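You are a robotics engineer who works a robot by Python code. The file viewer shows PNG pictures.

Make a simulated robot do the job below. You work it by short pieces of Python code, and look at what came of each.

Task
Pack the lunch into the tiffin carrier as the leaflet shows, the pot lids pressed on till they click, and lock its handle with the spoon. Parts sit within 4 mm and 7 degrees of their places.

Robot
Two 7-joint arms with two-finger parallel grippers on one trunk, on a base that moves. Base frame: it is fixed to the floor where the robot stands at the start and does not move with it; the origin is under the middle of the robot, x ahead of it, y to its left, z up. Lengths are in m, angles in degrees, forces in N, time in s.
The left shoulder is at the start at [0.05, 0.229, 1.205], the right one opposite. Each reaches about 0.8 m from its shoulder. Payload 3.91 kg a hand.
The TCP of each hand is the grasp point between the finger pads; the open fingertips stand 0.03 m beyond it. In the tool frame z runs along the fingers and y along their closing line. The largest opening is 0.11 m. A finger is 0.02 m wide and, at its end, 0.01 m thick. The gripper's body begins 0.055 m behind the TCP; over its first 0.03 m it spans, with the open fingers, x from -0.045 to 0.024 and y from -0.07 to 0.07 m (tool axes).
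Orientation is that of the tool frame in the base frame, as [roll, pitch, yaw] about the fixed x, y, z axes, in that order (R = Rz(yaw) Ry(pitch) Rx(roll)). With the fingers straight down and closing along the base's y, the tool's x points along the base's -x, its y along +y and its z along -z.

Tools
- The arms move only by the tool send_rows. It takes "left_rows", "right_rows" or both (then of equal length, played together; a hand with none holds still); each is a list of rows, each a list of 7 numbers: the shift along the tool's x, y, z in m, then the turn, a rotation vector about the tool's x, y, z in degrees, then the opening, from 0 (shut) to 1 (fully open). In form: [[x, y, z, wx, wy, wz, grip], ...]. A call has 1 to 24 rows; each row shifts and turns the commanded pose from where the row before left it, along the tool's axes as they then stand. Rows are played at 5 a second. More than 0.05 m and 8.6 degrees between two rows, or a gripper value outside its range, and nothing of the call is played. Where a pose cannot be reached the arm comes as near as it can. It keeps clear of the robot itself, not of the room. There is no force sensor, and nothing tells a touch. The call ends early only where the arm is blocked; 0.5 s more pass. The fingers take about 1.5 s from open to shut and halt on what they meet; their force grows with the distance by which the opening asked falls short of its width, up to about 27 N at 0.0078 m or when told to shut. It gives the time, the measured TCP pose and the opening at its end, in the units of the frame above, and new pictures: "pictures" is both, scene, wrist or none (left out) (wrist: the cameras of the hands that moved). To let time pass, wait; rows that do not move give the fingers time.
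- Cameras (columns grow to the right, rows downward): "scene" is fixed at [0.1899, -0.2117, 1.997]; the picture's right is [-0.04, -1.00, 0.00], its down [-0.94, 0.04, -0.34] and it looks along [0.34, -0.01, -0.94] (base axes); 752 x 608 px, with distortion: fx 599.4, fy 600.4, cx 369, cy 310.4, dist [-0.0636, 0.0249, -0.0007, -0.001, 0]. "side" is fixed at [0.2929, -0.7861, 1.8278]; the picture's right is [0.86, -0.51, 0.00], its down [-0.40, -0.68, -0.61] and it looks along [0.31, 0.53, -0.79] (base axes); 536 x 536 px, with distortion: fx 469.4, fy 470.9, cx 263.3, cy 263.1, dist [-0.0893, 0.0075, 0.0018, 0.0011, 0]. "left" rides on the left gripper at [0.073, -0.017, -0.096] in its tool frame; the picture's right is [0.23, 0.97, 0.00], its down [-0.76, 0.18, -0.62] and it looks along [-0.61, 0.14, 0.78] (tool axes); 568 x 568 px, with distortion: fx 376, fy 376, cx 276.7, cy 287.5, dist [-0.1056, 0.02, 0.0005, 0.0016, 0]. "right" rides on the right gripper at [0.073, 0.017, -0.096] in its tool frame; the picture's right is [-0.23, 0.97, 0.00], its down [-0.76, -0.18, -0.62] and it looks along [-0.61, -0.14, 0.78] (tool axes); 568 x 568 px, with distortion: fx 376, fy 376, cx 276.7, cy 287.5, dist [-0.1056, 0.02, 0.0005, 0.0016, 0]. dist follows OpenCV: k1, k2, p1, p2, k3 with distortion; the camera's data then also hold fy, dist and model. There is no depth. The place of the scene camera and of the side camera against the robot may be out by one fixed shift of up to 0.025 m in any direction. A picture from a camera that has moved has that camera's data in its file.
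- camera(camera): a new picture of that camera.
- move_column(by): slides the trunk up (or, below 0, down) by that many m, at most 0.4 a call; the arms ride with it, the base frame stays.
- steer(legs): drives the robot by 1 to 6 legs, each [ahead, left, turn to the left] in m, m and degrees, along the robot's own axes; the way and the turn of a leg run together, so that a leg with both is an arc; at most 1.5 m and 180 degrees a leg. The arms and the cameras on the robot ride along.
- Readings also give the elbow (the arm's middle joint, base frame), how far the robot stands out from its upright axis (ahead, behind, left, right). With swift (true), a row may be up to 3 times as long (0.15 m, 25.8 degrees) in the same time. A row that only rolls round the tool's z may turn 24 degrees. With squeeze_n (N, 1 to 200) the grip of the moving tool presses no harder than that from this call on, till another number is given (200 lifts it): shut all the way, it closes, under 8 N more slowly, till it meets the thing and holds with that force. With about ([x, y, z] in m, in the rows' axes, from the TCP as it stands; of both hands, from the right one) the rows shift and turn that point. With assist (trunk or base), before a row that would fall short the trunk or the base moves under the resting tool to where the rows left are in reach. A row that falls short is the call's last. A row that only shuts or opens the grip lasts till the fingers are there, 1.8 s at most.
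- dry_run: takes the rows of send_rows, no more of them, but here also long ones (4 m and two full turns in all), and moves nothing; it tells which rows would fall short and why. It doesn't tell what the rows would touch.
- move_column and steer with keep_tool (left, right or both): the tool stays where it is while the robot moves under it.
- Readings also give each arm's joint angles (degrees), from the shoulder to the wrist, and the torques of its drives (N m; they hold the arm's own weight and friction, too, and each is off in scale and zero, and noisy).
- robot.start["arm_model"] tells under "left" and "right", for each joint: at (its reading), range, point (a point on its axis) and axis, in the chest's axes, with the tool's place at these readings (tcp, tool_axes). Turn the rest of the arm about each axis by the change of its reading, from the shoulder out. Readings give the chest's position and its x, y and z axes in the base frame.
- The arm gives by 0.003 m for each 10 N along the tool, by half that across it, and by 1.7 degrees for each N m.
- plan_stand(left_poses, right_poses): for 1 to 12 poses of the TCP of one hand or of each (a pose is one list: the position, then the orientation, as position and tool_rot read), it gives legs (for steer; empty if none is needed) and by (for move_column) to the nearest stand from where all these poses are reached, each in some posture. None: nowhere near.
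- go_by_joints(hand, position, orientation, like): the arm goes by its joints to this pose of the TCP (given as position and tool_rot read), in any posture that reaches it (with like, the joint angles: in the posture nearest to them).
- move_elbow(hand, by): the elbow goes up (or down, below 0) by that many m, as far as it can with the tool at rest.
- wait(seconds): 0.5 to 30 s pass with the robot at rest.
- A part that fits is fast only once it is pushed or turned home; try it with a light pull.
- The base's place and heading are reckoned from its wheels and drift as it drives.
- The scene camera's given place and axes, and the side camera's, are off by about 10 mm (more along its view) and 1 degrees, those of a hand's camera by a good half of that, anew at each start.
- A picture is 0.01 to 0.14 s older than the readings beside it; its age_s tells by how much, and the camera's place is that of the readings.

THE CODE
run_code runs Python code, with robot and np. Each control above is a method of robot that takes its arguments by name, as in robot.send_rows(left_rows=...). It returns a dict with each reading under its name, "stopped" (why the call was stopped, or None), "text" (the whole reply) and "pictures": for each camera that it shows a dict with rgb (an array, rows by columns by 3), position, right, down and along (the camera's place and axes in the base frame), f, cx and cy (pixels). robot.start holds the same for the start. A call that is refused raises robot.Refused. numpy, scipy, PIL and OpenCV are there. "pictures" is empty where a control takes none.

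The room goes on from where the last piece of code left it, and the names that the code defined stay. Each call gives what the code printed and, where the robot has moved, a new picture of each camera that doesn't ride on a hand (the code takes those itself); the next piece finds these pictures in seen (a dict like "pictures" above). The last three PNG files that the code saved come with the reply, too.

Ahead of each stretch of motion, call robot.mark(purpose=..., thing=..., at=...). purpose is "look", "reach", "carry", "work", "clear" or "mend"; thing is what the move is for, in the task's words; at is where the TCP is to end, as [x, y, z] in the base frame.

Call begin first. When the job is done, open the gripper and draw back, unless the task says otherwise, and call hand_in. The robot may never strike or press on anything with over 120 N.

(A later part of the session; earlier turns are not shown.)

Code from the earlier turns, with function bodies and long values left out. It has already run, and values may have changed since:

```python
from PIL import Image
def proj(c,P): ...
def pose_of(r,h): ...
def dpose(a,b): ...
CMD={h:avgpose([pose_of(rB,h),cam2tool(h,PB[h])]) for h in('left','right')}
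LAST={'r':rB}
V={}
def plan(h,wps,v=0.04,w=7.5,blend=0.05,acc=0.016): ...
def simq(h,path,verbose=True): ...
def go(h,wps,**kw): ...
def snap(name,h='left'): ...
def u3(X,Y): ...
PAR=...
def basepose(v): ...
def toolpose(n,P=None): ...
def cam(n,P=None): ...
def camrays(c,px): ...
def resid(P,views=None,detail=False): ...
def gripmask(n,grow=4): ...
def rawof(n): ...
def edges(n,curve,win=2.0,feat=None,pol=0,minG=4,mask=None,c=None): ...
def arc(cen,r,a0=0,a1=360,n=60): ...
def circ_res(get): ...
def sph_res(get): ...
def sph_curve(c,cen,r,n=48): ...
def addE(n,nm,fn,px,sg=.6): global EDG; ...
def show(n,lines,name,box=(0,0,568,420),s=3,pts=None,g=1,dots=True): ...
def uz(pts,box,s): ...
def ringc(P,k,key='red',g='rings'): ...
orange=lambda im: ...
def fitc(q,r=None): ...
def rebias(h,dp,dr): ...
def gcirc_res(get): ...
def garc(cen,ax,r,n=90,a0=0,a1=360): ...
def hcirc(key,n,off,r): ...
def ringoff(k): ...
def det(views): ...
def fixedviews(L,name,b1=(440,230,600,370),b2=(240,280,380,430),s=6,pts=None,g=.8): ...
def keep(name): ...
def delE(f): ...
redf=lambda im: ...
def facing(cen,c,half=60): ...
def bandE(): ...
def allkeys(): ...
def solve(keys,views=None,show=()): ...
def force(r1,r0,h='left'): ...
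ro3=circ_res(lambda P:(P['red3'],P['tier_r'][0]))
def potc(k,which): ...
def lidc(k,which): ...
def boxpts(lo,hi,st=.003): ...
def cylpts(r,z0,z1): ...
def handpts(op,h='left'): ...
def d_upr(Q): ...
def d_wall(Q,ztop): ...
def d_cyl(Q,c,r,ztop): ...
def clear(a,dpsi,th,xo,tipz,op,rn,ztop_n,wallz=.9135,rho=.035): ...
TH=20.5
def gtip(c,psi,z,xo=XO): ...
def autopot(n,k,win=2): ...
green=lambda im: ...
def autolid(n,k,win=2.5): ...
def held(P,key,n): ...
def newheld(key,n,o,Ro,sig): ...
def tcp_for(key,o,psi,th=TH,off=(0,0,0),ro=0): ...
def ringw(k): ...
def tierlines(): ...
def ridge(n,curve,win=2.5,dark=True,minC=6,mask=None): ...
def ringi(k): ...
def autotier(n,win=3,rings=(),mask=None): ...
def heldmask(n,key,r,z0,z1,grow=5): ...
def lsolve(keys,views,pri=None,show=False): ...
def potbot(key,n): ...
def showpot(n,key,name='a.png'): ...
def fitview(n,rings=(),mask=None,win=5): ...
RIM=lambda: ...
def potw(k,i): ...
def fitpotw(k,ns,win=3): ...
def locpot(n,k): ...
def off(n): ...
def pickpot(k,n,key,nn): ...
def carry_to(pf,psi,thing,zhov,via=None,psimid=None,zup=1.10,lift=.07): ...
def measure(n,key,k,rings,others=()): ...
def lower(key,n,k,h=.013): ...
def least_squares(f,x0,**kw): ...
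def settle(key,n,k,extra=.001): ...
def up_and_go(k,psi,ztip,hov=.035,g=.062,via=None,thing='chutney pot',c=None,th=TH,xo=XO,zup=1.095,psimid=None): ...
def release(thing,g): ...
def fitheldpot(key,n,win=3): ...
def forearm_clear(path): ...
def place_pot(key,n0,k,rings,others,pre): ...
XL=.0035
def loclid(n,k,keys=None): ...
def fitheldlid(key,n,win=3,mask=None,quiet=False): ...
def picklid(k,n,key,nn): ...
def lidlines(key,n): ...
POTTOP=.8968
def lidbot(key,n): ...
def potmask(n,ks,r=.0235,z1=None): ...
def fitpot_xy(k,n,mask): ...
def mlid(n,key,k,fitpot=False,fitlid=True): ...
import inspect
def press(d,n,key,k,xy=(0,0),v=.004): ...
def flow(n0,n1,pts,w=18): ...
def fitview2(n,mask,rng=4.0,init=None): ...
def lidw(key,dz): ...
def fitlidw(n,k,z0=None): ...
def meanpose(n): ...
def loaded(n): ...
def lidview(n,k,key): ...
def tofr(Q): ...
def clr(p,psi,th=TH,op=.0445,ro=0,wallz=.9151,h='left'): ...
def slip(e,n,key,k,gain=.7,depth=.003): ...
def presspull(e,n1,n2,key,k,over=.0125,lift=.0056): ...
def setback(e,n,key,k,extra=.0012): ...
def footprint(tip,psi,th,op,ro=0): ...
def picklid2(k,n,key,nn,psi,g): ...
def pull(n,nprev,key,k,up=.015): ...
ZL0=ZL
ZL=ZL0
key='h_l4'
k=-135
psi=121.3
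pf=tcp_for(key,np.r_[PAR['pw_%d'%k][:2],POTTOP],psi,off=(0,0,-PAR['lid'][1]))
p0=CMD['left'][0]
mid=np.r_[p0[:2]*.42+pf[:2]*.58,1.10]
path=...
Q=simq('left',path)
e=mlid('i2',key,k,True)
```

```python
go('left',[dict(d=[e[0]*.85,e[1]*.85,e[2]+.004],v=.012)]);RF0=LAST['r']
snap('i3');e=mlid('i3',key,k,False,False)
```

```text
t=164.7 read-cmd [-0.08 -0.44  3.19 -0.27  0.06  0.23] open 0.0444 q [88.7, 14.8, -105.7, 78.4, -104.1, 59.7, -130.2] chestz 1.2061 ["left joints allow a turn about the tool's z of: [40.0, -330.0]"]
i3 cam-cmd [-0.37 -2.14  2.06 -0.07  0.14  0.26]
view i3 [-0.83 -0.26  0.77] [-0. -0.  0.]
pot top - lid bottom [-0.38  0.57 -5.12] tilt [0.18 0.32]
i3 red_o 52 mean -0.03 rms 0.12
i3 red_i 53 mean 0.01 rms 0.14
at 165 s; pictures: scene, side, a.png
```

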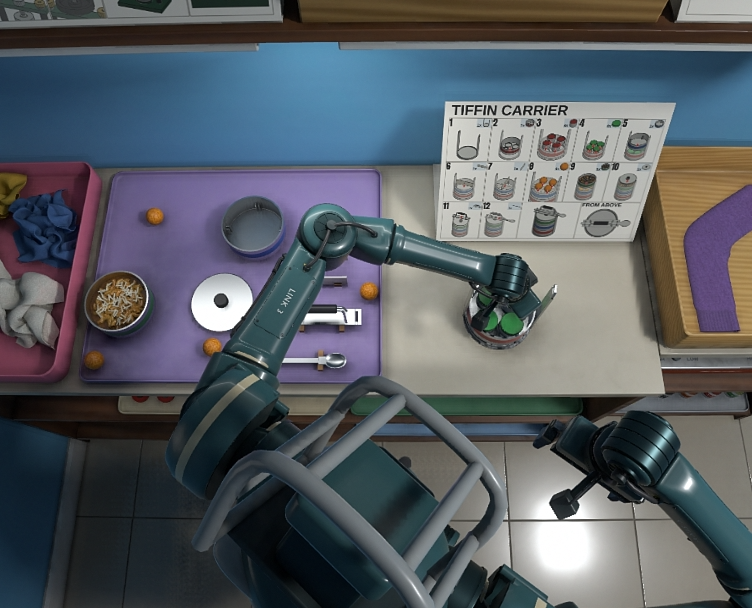

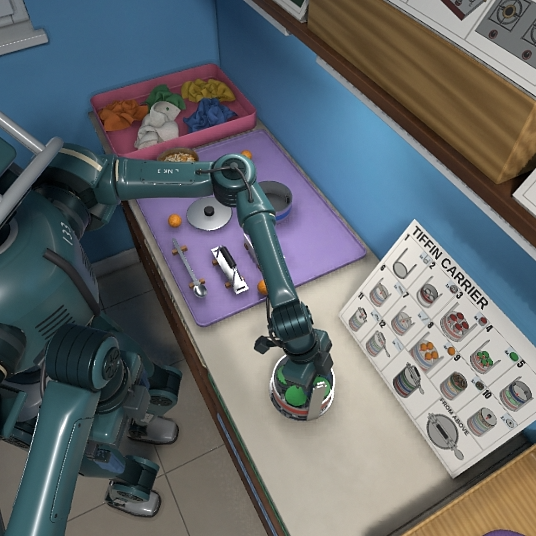

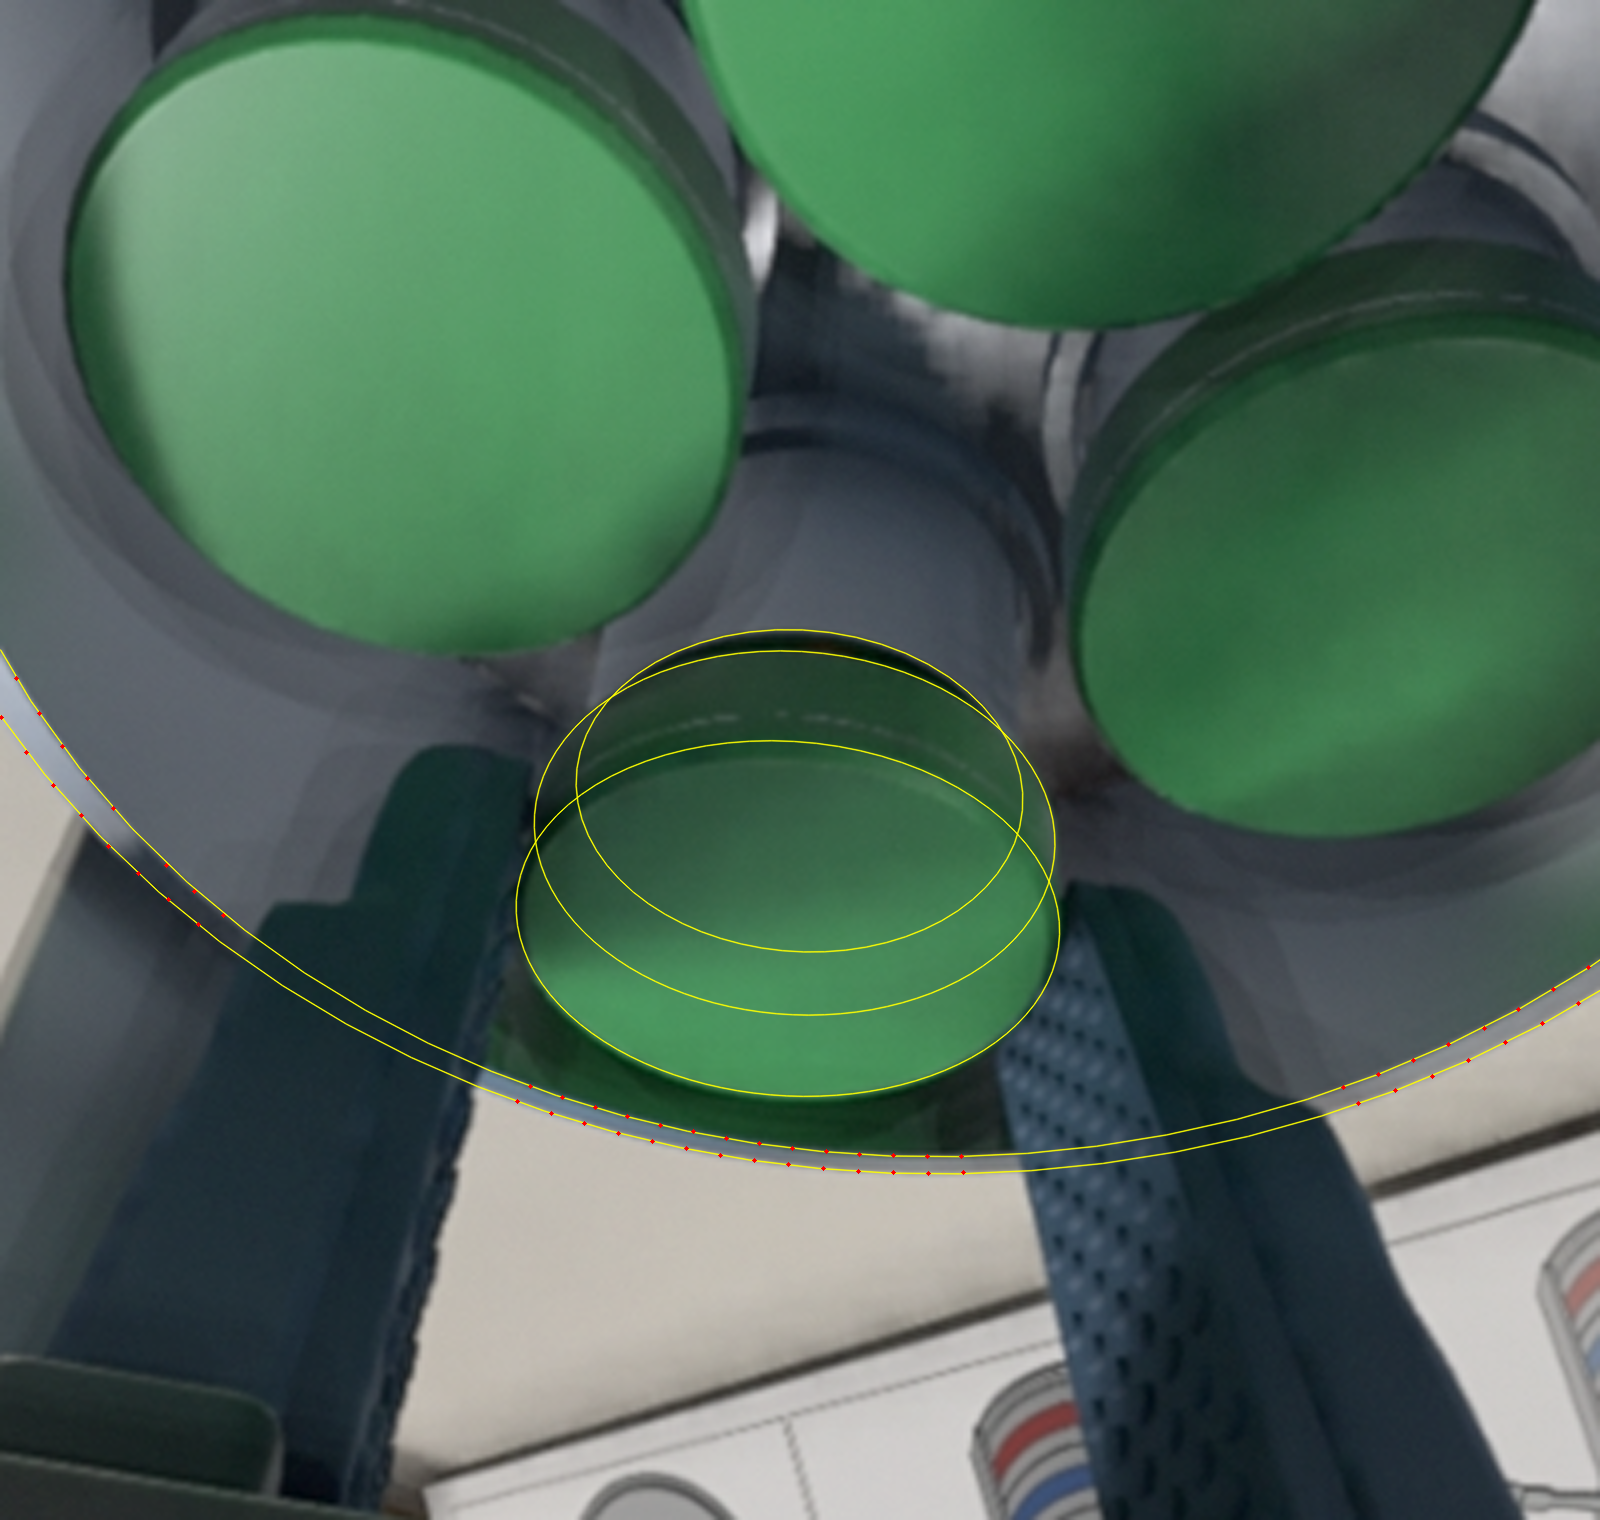

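```python
e=slip(e,'i4',key,k,gain=.5,depth=.004)
```

```text
t=166.0 read-cmd [ 1.01  0.57  1.11 -0.32  0.14  0.19] open 0.0444 q [87.7, 14.9, -106.2, 78.2, -104.9, 58.8, -129.9] chestz 1.206 ["left joints allow a turn about the tool's z of: [40.0, -330.0]"]
F [-0.5 -1.   0.8]
i4 cam-cmd [ 0.34 -0.27  1.75 -0.05  0.15  0.28]
view i4 [-1.72  0.24  1.06] [ 0. -0.  0.]
pot top - lid bottom [ 0.12 -1.18  4.52] tilt [0.2  0.32]
i4 red_o 51 mean -0.03 rms 0.13
i4 red_i 51 mean 0.0 rms 0.17
at 166 s; pictures: scene, side, a.png
```

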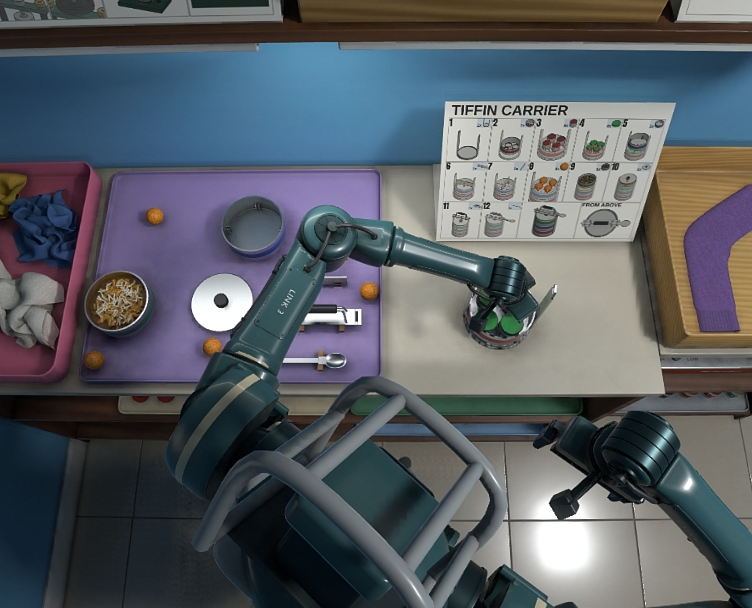

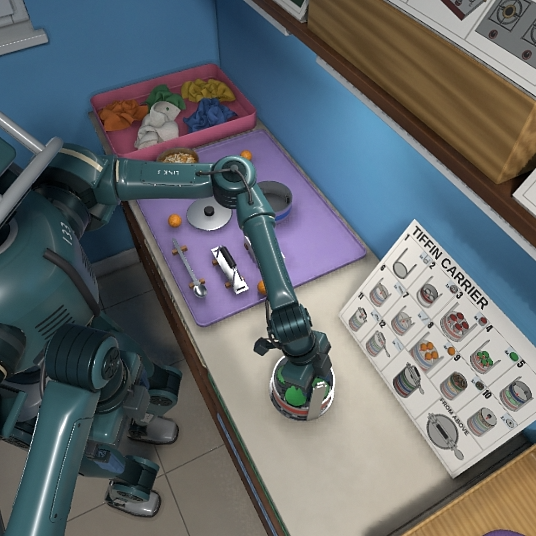

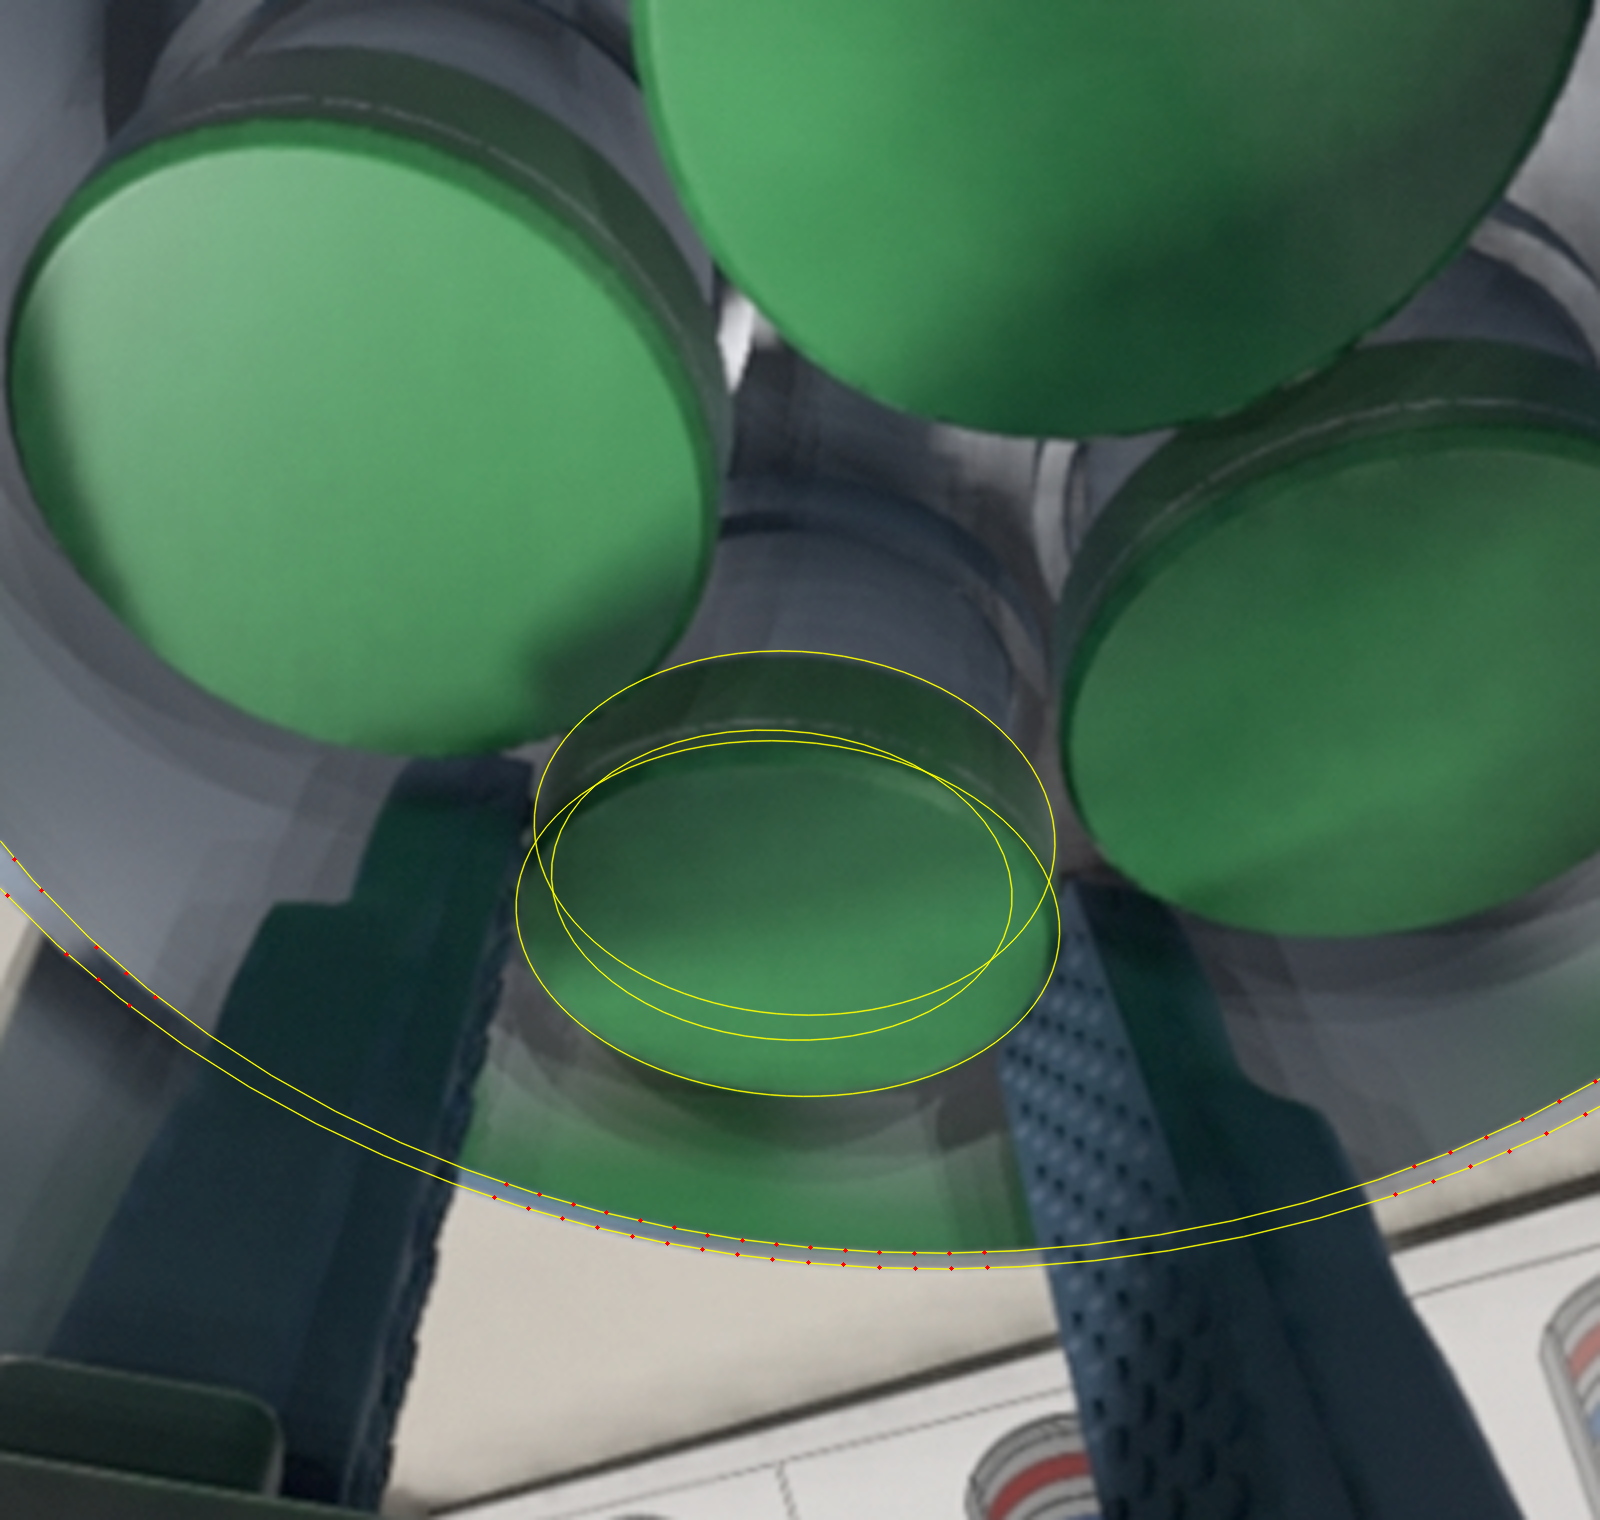

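```python
ph=presspull(e,'i5','i6',key,k,over=.012)
dz=dpose(pose_of(LAST['r'],'left'),CMD['left'])[2]/1000
e=pull('i6','i4',key,k,up=dz+.0038)
```

```text
t=167.1 read-cmd [-0.45 -0.14 13.29 -0.6  -0.37  0.3 ] open 0.0444 q [87.4, 14.6, -106.4, 77.9, -105.8, 58.3, -129.5] chestz 1.207 ["left joints allow a turn about the tool's z of: [40.0, -330.0]"]
F [-1.   2.  17.2]
i5 cam-cmd [ 0.86 -0.21 15.09 -0.57 -0.32  0.33]
view i5 [-1.5  -0.61 -0.17] [-0.01 -0.01  0.  ]
i5 pot top - lid bottom [ 0.01 -0.37  5.74]
i5 red_o 52 mean -0.03 rms 0.18
i5 red_i 54 mean 0.02 rms 0.19
i5 lwt 23 mean 0.0 rms 0.19
i5 lwb 18 mean -0.02 rms 0.35
t=168.0 read-cmd [-1.05 -1.64  3.6  -0.13  0.03  0.26] open 0.0444 q [88.2, 14.6, -105.8, 78.2, -104.5, 59.5, -130.0] chestz 1.2069 ["left joints allow a turn about the tool's z of: [40.0, -330.0]"]
F [ 0.2 -2.4 -2.4]
i6 cam-cmd [-1.83 -1.28  3.12  0.08  0.1   0.16]
h_l4 [ 1.1   0.05 23.63] [ 0.05  0.34 -0.  ]
h_l4 [ 1.09  0.05 23.67] [ 0.05  0.3  -0.  ]
view i6 [-1.54 -0.28  1.32] [-0.  0.  0.]
pot top - lid bottom [ 1.24  0.86 -1.33] ring - lid [1.17 0.8 ]
at 168 s; pictures: scene, side, a.png
```

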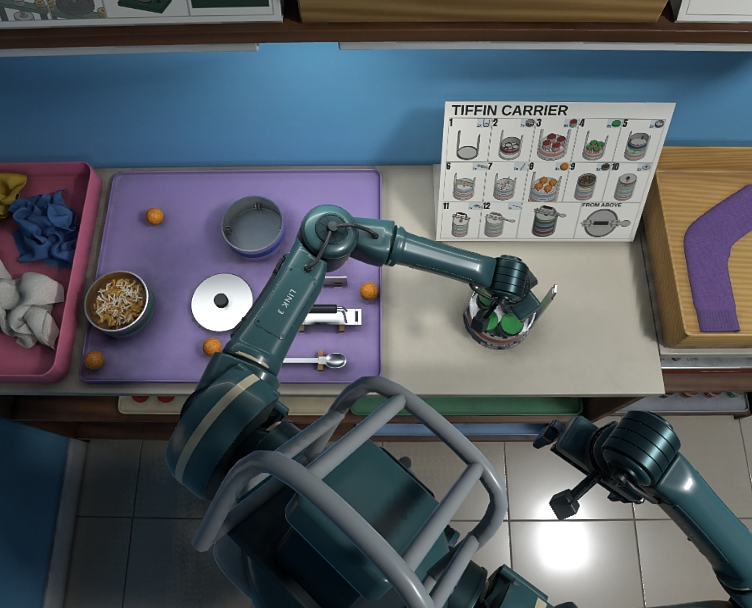

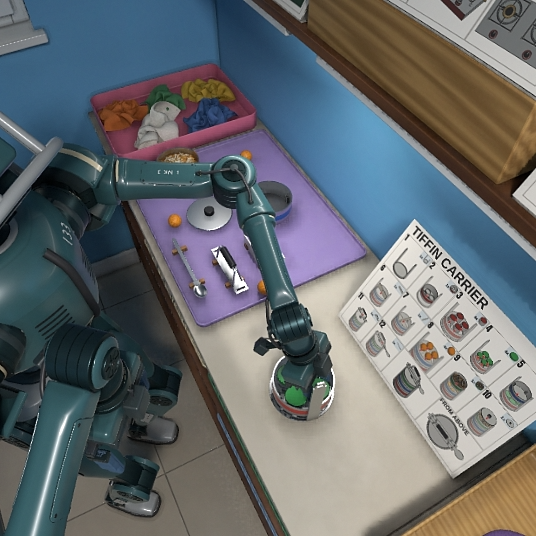

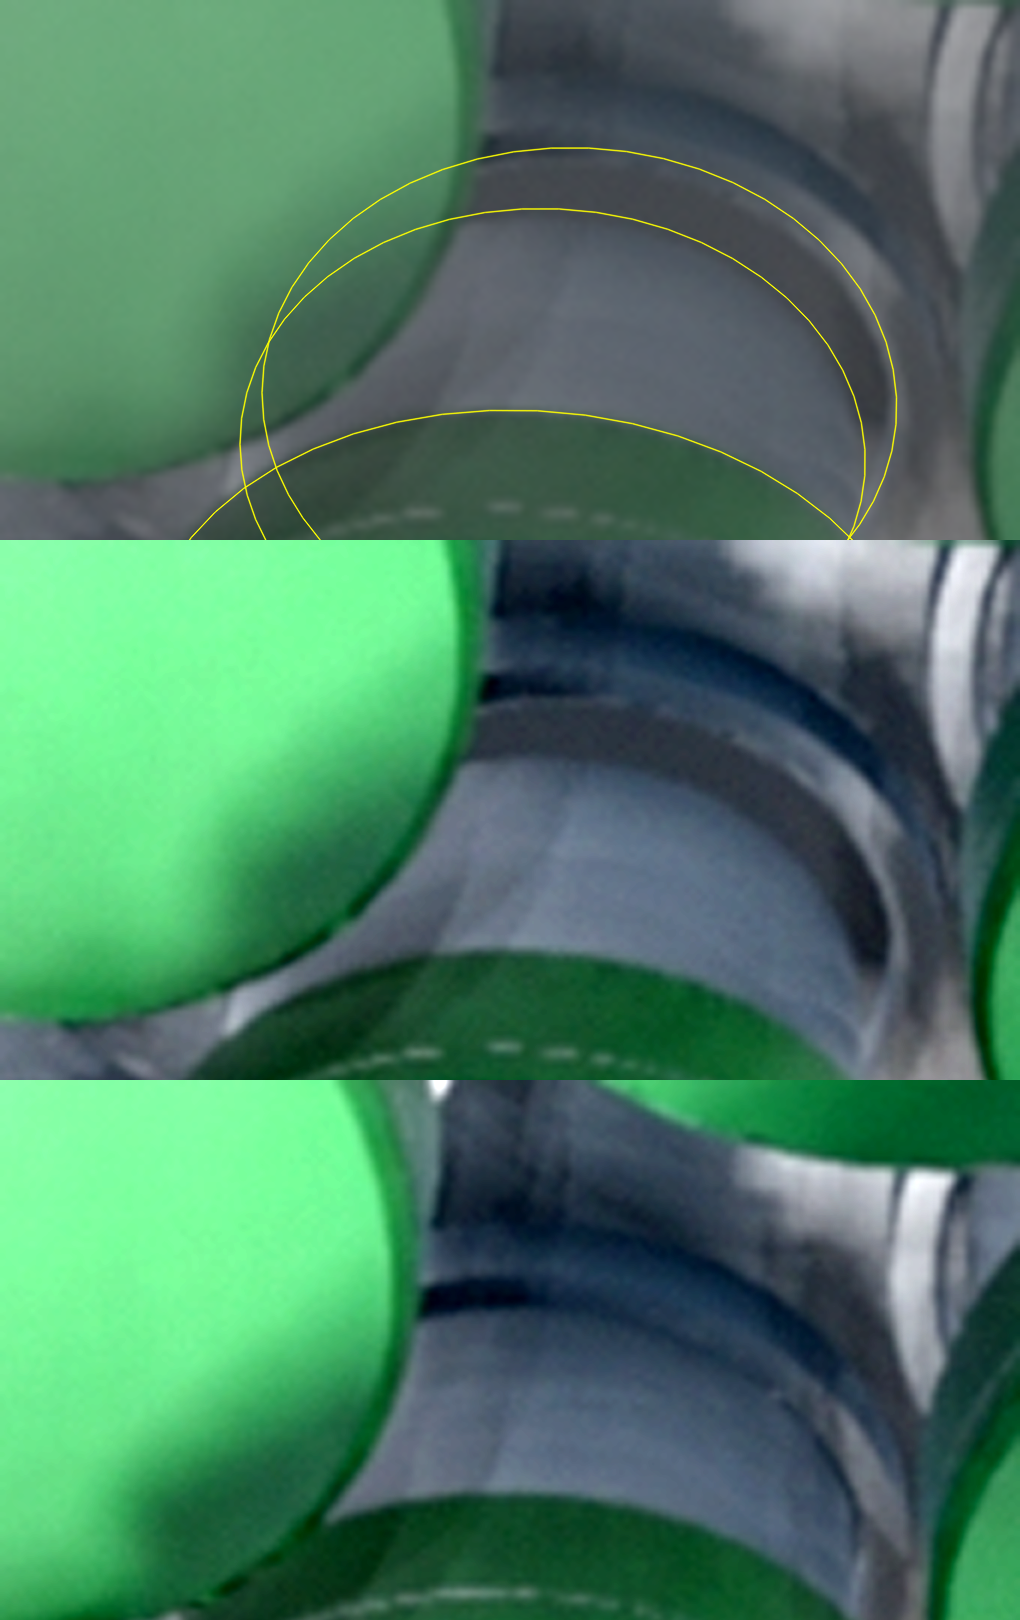

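```python
e=setback(np.r_[.0012,.0008,e[2]],'i7',key,k,extra=.0005)
print([n for n in V]);print([k_ for k_ in PAR if not k_.startswith(('v_','lw_'))])
def sees(P,minpx=10):
    out=[]
    for n in V:
        try:
            c=cam(n);d=(P-c['position'])@c['R']
            if d[2]>.6*np.linalg.norm(d):
                u=proj(c,P[None])[0];H,W=rawof(n).shape[:2]
                if minpx<u[0]<W-minpx and minpx<u[1]<H-minpx and not (V[n].get('h') and gripmask(n)[int(u[1]),int(u[0])]): out.append((n,round(np.linalg.norm(d),2),u.round().tolist()))
        except Exception as ex: pass
    return out
print(sees(np.array([.771,.012,.9])))
```

```text
t=168.8 read-cmd [-1.13 -0.66  3.93 -0.13  0.03  0.26] open 0.0444 q [87.5, 14.4, -106.1, 77.7, -105.1, 58.9, -129.9] chestz 1.2071 ["left joints allow a turn about the tool's z of: [40.0, -330.0]"]
F [0.6 0.4 2.8]
i7 cam-cmd [ 0.33 -2.4   3.82 -0.06  0.04  0.21]
view i7 [-1.87 -0.1   0.64] [0. 0. 0.]
i7 pot top - lid bottom [ 0.75 -0.16  5.53]
i7 red_o 51 mean -0.03 rms 0.16
i7 red_i 53 mean 0.01 rms 0.15
i7 lwt 23 mean -0.0 rms 0.31
i7 lwb 18 mean -0.02 rms 0.31
['l0', 'r0', 'lA', 'rA', 'lB', 'rB', 'a1', 'a2', 'a3', 'a4', 'a5', 'a6', 'a7', 'sc_a7', 'si_a7', 'a8', 'sc_a8', 'si_a8', 'a9', 'a10', 'a11', 'sc_a11', 'si_a11', 'b1', 'b2', 'b3', 'b4', 'b5', 'b6', 'c1', 'c2', 'c3', 'c4', 'c5', 'c6', 'd1', 'd2', 'd3', 'd4', 'd5', 'd6', 'e1', 'e2', 'e3', 'e4', 'e5', 'e6', 'f1', 'f2', 'f3', 'f4', 'f5', 'f6', 'f7', 'f8', 'f9', 'f10', 'f11', 'g0', 'sc_g0', 'si_g0', 'g1', 'g2', 'g3', 'g4', 'g5', 'g6', 'g7', 'h0', 'sc_h0', 'si_h0', 'h1', 'h2', 'h3', 'h4', 'h5', 'h6', 'h7', 'h8', 'i0', 'sc_i0', 'si_i0', 'i1', 'i2', 'i3', 'i4', 'i5', 'i6', 'i7']
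['he_left', 'he_right', 'fing', 'g0', 'gA', 'c_scene', 'c_side', 'P_G1', 'P_G2', 'P_G3', 'P_G4', 'P_O1', 'P_O2', 'P_O3', 'P_O4', 'P_R1', 'P_R2', 'P_R3', 'P_R4', 'P_knob', 'P_spoontip', 'P_spoonbowl', 'P_slotL', 'P_slotR', 'P_dAl', 'P_dAr', 'P_dBl', 'P_dBr', 'P_hNL', 'P_hNR', 'P_hFR', 'P_uL', 'P_uR', 'P_fr', 'P_redtop', 'P_bluetop', 'P_greentop', 'P_leaf', 'P_leafb', 'P_dAs', 'P_hFL', 'red', 'tier_r', 'rings', 'redfloor', 'fr', 'fr_r', 'ball_r', 'red2', 'rings2', 'h_a7', 'band', 'red3', 'rings3', 'pot', 'lid', 'tray', 'q_R1', 'q_R2', 'q_R3', 'q_R4', 'q_G1', 'q_G2', 'q_G3', 'q_G4', 'h_p1', 'ringin', 'pw_-135', 'h_p2', 'pw_-45', 'h_p3', 'pw_45', 'h_p4', 'pw_135', 'h_l1', 'h_l2', 'h_l3', 'h_l4']
[('l0', np.float64(0.59), [127.0, 320.0]), ('a1', np.float64(0.42), [386.0, 317.0]), ('a2', np.float64(0.31), [233.0, 357.0]), ('sc_a7', np.float64(1.28), [253.0, 226.0]), ('si_a7', np.float64(1.31), [269.0, 200.0]), ('sc_a8', np.float64(1.28), [253.0, 226.0]), ('si_a8', np.float64(1.31), [269.0, 200.0]), ('sc_a11', np.float64(1.28), [253.0, 226.0]), ('si_a11', np.float64(1.31), [269.0, 200.0]), ('sc_g0', np.float64(1.28), [253.0, 226.0]), ('si_g0', np.float64(1.31), [269.0, 200.0]), ('sc_h0', np.float64(1.28), [253.0, 226.0]), ('si_h0', np.float64(1.31), [269.0, 200.0]), ('sc_i0', np.float64(1.28), [253.0, 226.0]), ('si_i0', np.float64(1.31), [269.0, 200.0])]
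at 169 s; pictures: scene, side
```

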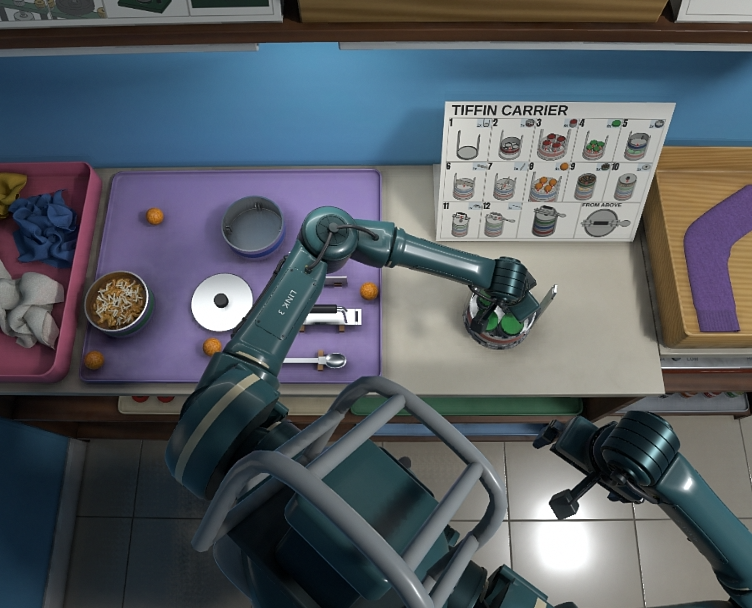

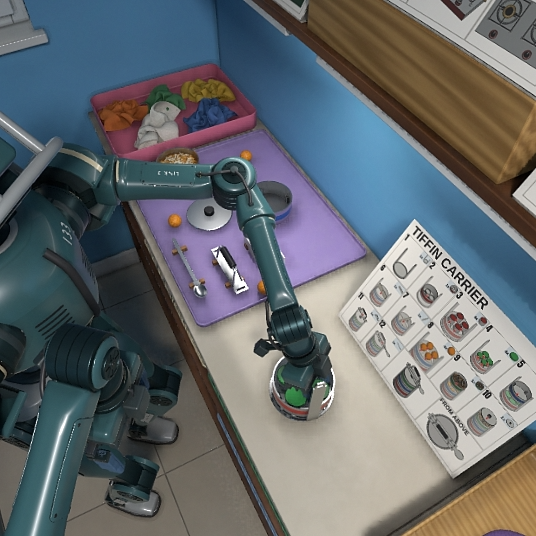

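```python
PAR['blue']=np.array([.771,.012,.9153])
def bo(P): return P['blue'],P['tier_r'][0]
def bi(P): return P['blue'],P['tier_r'][1]
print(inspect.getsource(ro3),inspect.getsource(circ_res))
ims=[show(n,[arc(*bo(PAR)),arc(*bi(PAR))],None,b,s,g=.7,dots=False) for n,b,s in(('a1',(306,237,466,397),6),('a2',(113,237,353,477),4))]
Image.fromarray(np.hstack(ims)).save('a.png')
print(sees(np.array([.81,-.58,.99])))
```

```text
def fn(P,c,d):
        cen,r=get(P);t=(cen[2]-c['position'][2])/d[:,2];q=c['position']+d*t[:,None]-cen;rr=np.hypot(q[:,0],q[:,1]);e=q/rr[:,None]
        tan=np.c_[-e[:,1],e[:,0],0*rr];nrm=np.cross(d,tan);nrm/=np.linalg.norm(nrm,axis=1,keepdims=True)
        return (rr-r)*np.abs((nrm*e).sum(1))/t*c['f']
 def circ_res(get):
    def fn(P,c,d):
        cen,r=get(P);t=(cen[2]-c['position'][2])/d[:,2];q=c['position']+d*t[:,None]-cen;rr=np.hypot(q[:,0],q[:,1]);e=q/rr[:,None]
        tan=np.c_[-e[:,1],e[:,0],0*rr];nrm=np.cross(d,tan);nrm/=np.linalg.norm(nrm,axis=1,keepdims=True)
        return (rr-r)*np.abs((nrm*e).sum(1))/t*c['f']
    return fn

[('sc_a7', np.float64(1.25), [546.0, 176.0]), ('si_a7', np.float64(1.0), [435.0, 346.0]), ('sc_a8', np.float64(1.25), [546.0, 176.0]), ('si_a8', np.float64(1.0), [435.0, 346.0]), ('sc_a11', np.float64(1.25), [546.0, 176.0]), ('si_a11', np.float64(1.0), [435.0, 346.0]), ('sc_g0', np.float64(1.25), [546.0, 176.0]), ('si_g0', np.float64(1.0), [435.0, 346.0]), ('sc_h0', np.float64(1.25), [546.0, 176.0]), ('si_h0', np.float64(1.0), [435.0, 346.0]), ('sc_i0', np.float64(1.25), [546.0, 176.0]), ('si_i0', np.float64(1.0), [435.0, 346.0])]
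at 169 s; pictures: a.png
```

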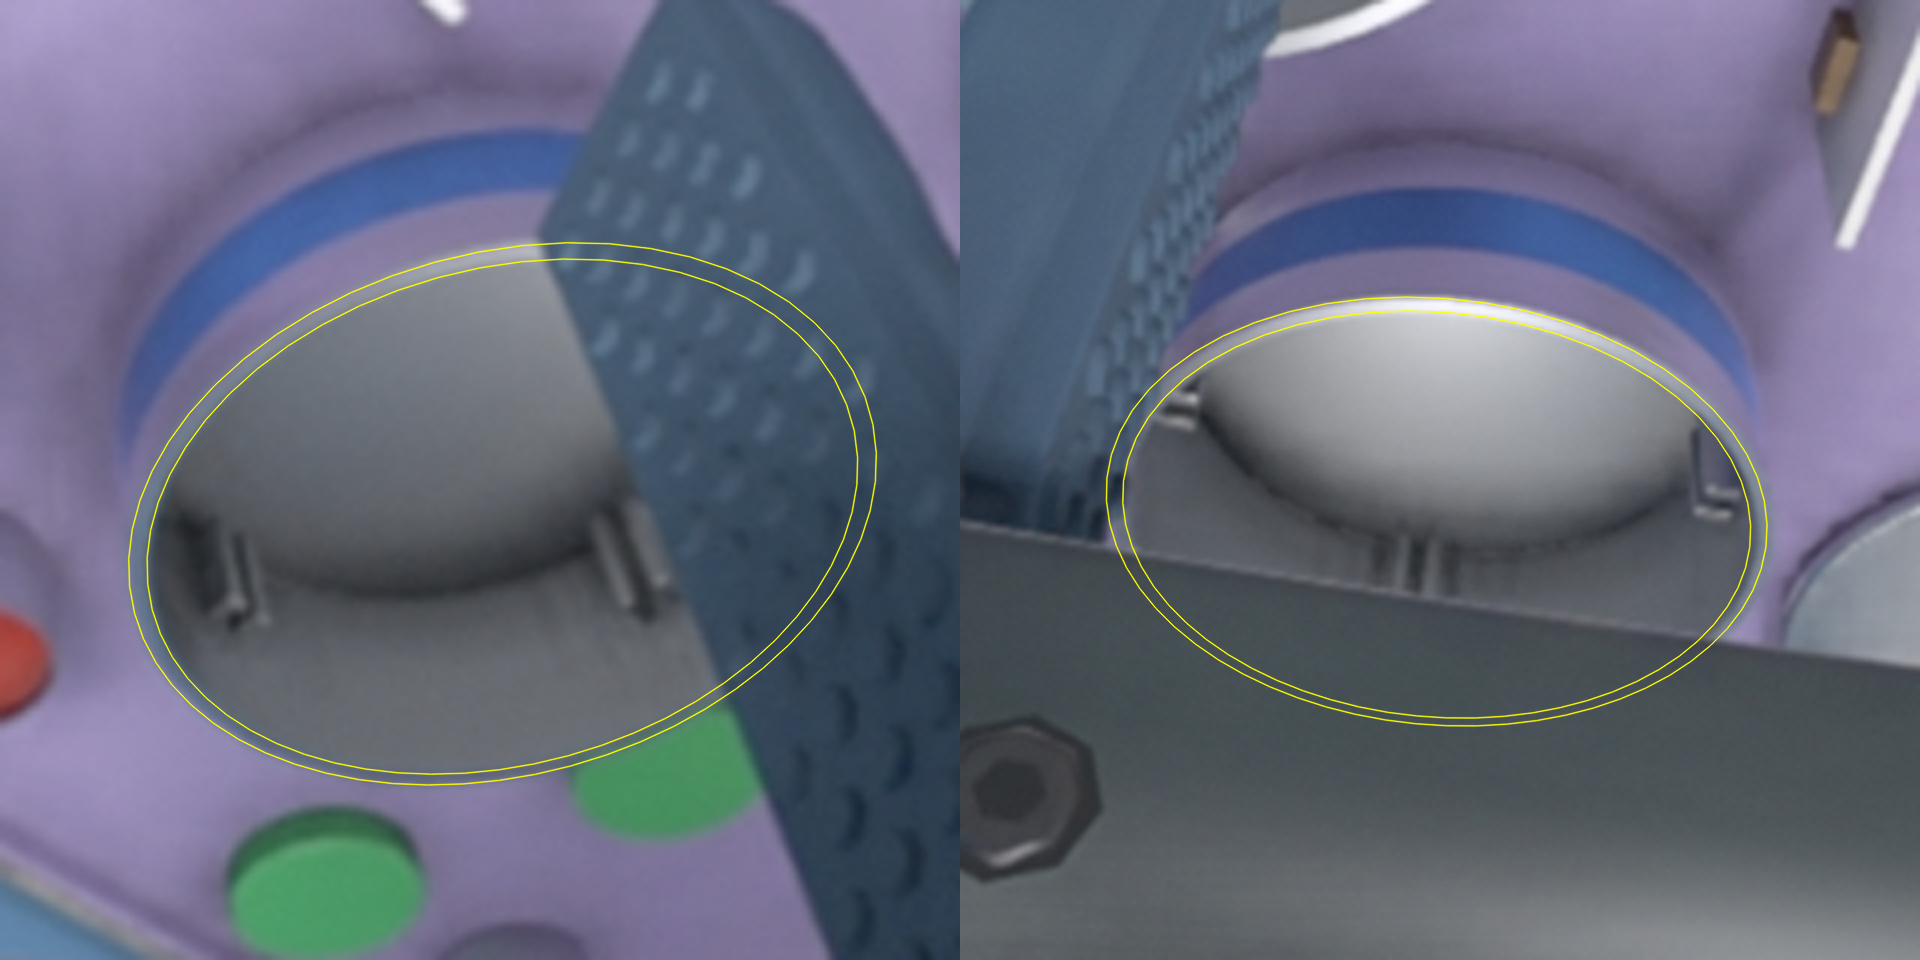

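```python
print(sees(np.array([.772,.068,.89]),0),sees(np.array([.827,.01,.89]),0),sees(np.array([.715,.014,.89]),0),sees(np.array([.769,-.044,.89]),0))
ims=[show(n,[arc(*bo(PAR)),arc(*bi(PAR))],None,b,s,g=.6,dots=False) for n,b,s in(('g0',(388,0,568,160),5),('b1',(388,0,568,160),5))]
Image.fromarray(np.hstack(ims)).save('a.png')
ims=[show(n,[arc(*bo(PAR)),arc(*bi(PAR))],None,(0,0,568,450),2,g=.6,dots=False) for n in('b1','b2')]
Image.fromarray(np.hstack(ims)).resize((1900,752)).save('b.png')
```

```text
[('l0', np.float64(0.58), [167.0, 323.0]), ('sc_a7', np.float64(1.3), [227.0, 229.0]), ('si_a7', np.float64(1.35), [259.0, 190.0]), ('sc_a8', np.float64(1.3), [227.0, 229.0]), ('si_a8', np.float64(1.35), [259.0, 190.0]), ('sc_a11', np.float64(1.3), [227.0, 229.0]), ('si_a11', np.float64(1.35), [259.0, 190.0]), ('g0', np.float64(0.12), [524.0, 49.0]), ('sc_g0', np.float64(1.3), [227.0, 229.0]), ('si_g0', np.float64(1.35), [259.0, 190.0]), ('sc_h0', np.float64(1.3), [227.0, 229.0]), ('si_h0', np.float64(1.35), [259.0, 190.0]), ('sc_i0', np.float64(1.3), [227.0, 229.0]), ('si_i0', np.float64(1.35), [259.0, 190.0])] [('l0', np.float64(0.63), [128.0, 341.0]), ('a1', np.float64(0.44), [346.0, 338.0]), ('a2', np.float64(0.32), [167.0, 338.0]), ('sc_a7', np.float64(1.31), [256.0, 205.0]), ('si_a7', np.float64(1.33), [286.0, 196.0]), ('sc_a8', np.float64(1.31), [256.0, 205.0]), ('si_a8', np.float64(1.33), [286.0, 196.0]), ('sc_a11', np.float64(1.31), [256.0, 205.0]), ('si_a11', np.float64(1.33), [286.0, 196.0]), ('b1', np.float64(0.14), [446.0, 116.0]), ('b2', np.float64(0.11), [473.0, 197.0]), ('sc_g0', np.float64(1.31), [256.0, 205.0]), ('si_g0', np.float64(1.33), [286.0, 196.0]), ('sc_h0', np.float64(1.31), [256.0, 205.0]), ('si_h0', np.float64(1.33), [286.0, 196.0]), ('sc_i0',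 np.float64(1.31), [256.0, 205.0]), ('si_i0', np.float64(1.33), [286.0, 196.0])] [('l0', np.float64(0.55), [131.0, 287.0]), ('a2', np.float64(0.33), [300.0, 358.0]), ('sc_a7', np.float64(1.26), [252.0, 253.0]), ('si_a7', np.float64(1.3), [251.0, 209.0]), ('sc_a8', np.float64(1.26), [252.0, 253.0]), ('si_a8', np.float64(1.3), [251.0, 209.0]), ('sc_a11', np.float64(1.26), [252.0, 253.0]), ('si_a11', np.float64(1.3), [251.0, 209.0]), ('sc_g0', np.float64(1.26), [252.0, 253.0]), ('si_g0', np.float64(1.3), [251.0, 209.0]), ('sc_h0', np.float64(1.26), [252.0, 253.0]), ('si_h0', np.float64(1.3), [251.0, 209.0]), ('sc_i0', np.float64(1.26), [252.0, 253.0]), ('si_i0', np.float64(1.3), [251.0, 209.0])] [('l0', np.float64(0.6), [92.0, 307.0]), ('lA', np.float64(0.55), [541.0, 206.0]), ('lB', np.float64(0.55), [563.0, 170.0]), ('a1', np.float64(0.39), [349.0, 284.0]), ('a2', np.float64(0.28), [245.0, 298.0]), ('a4', np.float64(0.21), [243.0, 309.0]), ('a5', np.float64(0.17), [278.0, 364.0]), ('sc_a7', np.float64(1.28), [280.0, 228.0]), ('si_a7', np.float64(1.28), [278.0, 216.0]), ('sc_a8', np.float64(1.28), [280.0, 228.0]), ('si_a8', np.float64(1.28), [278.0, 216.0]), ('sc_a11', np.float64(1.28), [280.0, 228.0]), ('si_a11', np.float64(1.28), [278.0, 216.0]), ('sc_g0', np.float64(1.28), [280.0, 228.0]), ('si_g0', np.float64(1.28), [278.0, 216.0]), ('sc_h0', np.float64(1.28), [280.0, 228.0]), ('si_h0', np.float64(1.28), [278.0, 216.0]), ('sc_i0', np.float64(1.28), [280.0, 228.0]), ('si_i0', np.float64(1.28), [278.0, 216.0])]
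at 169 s; pictures: a.png, b.png
```

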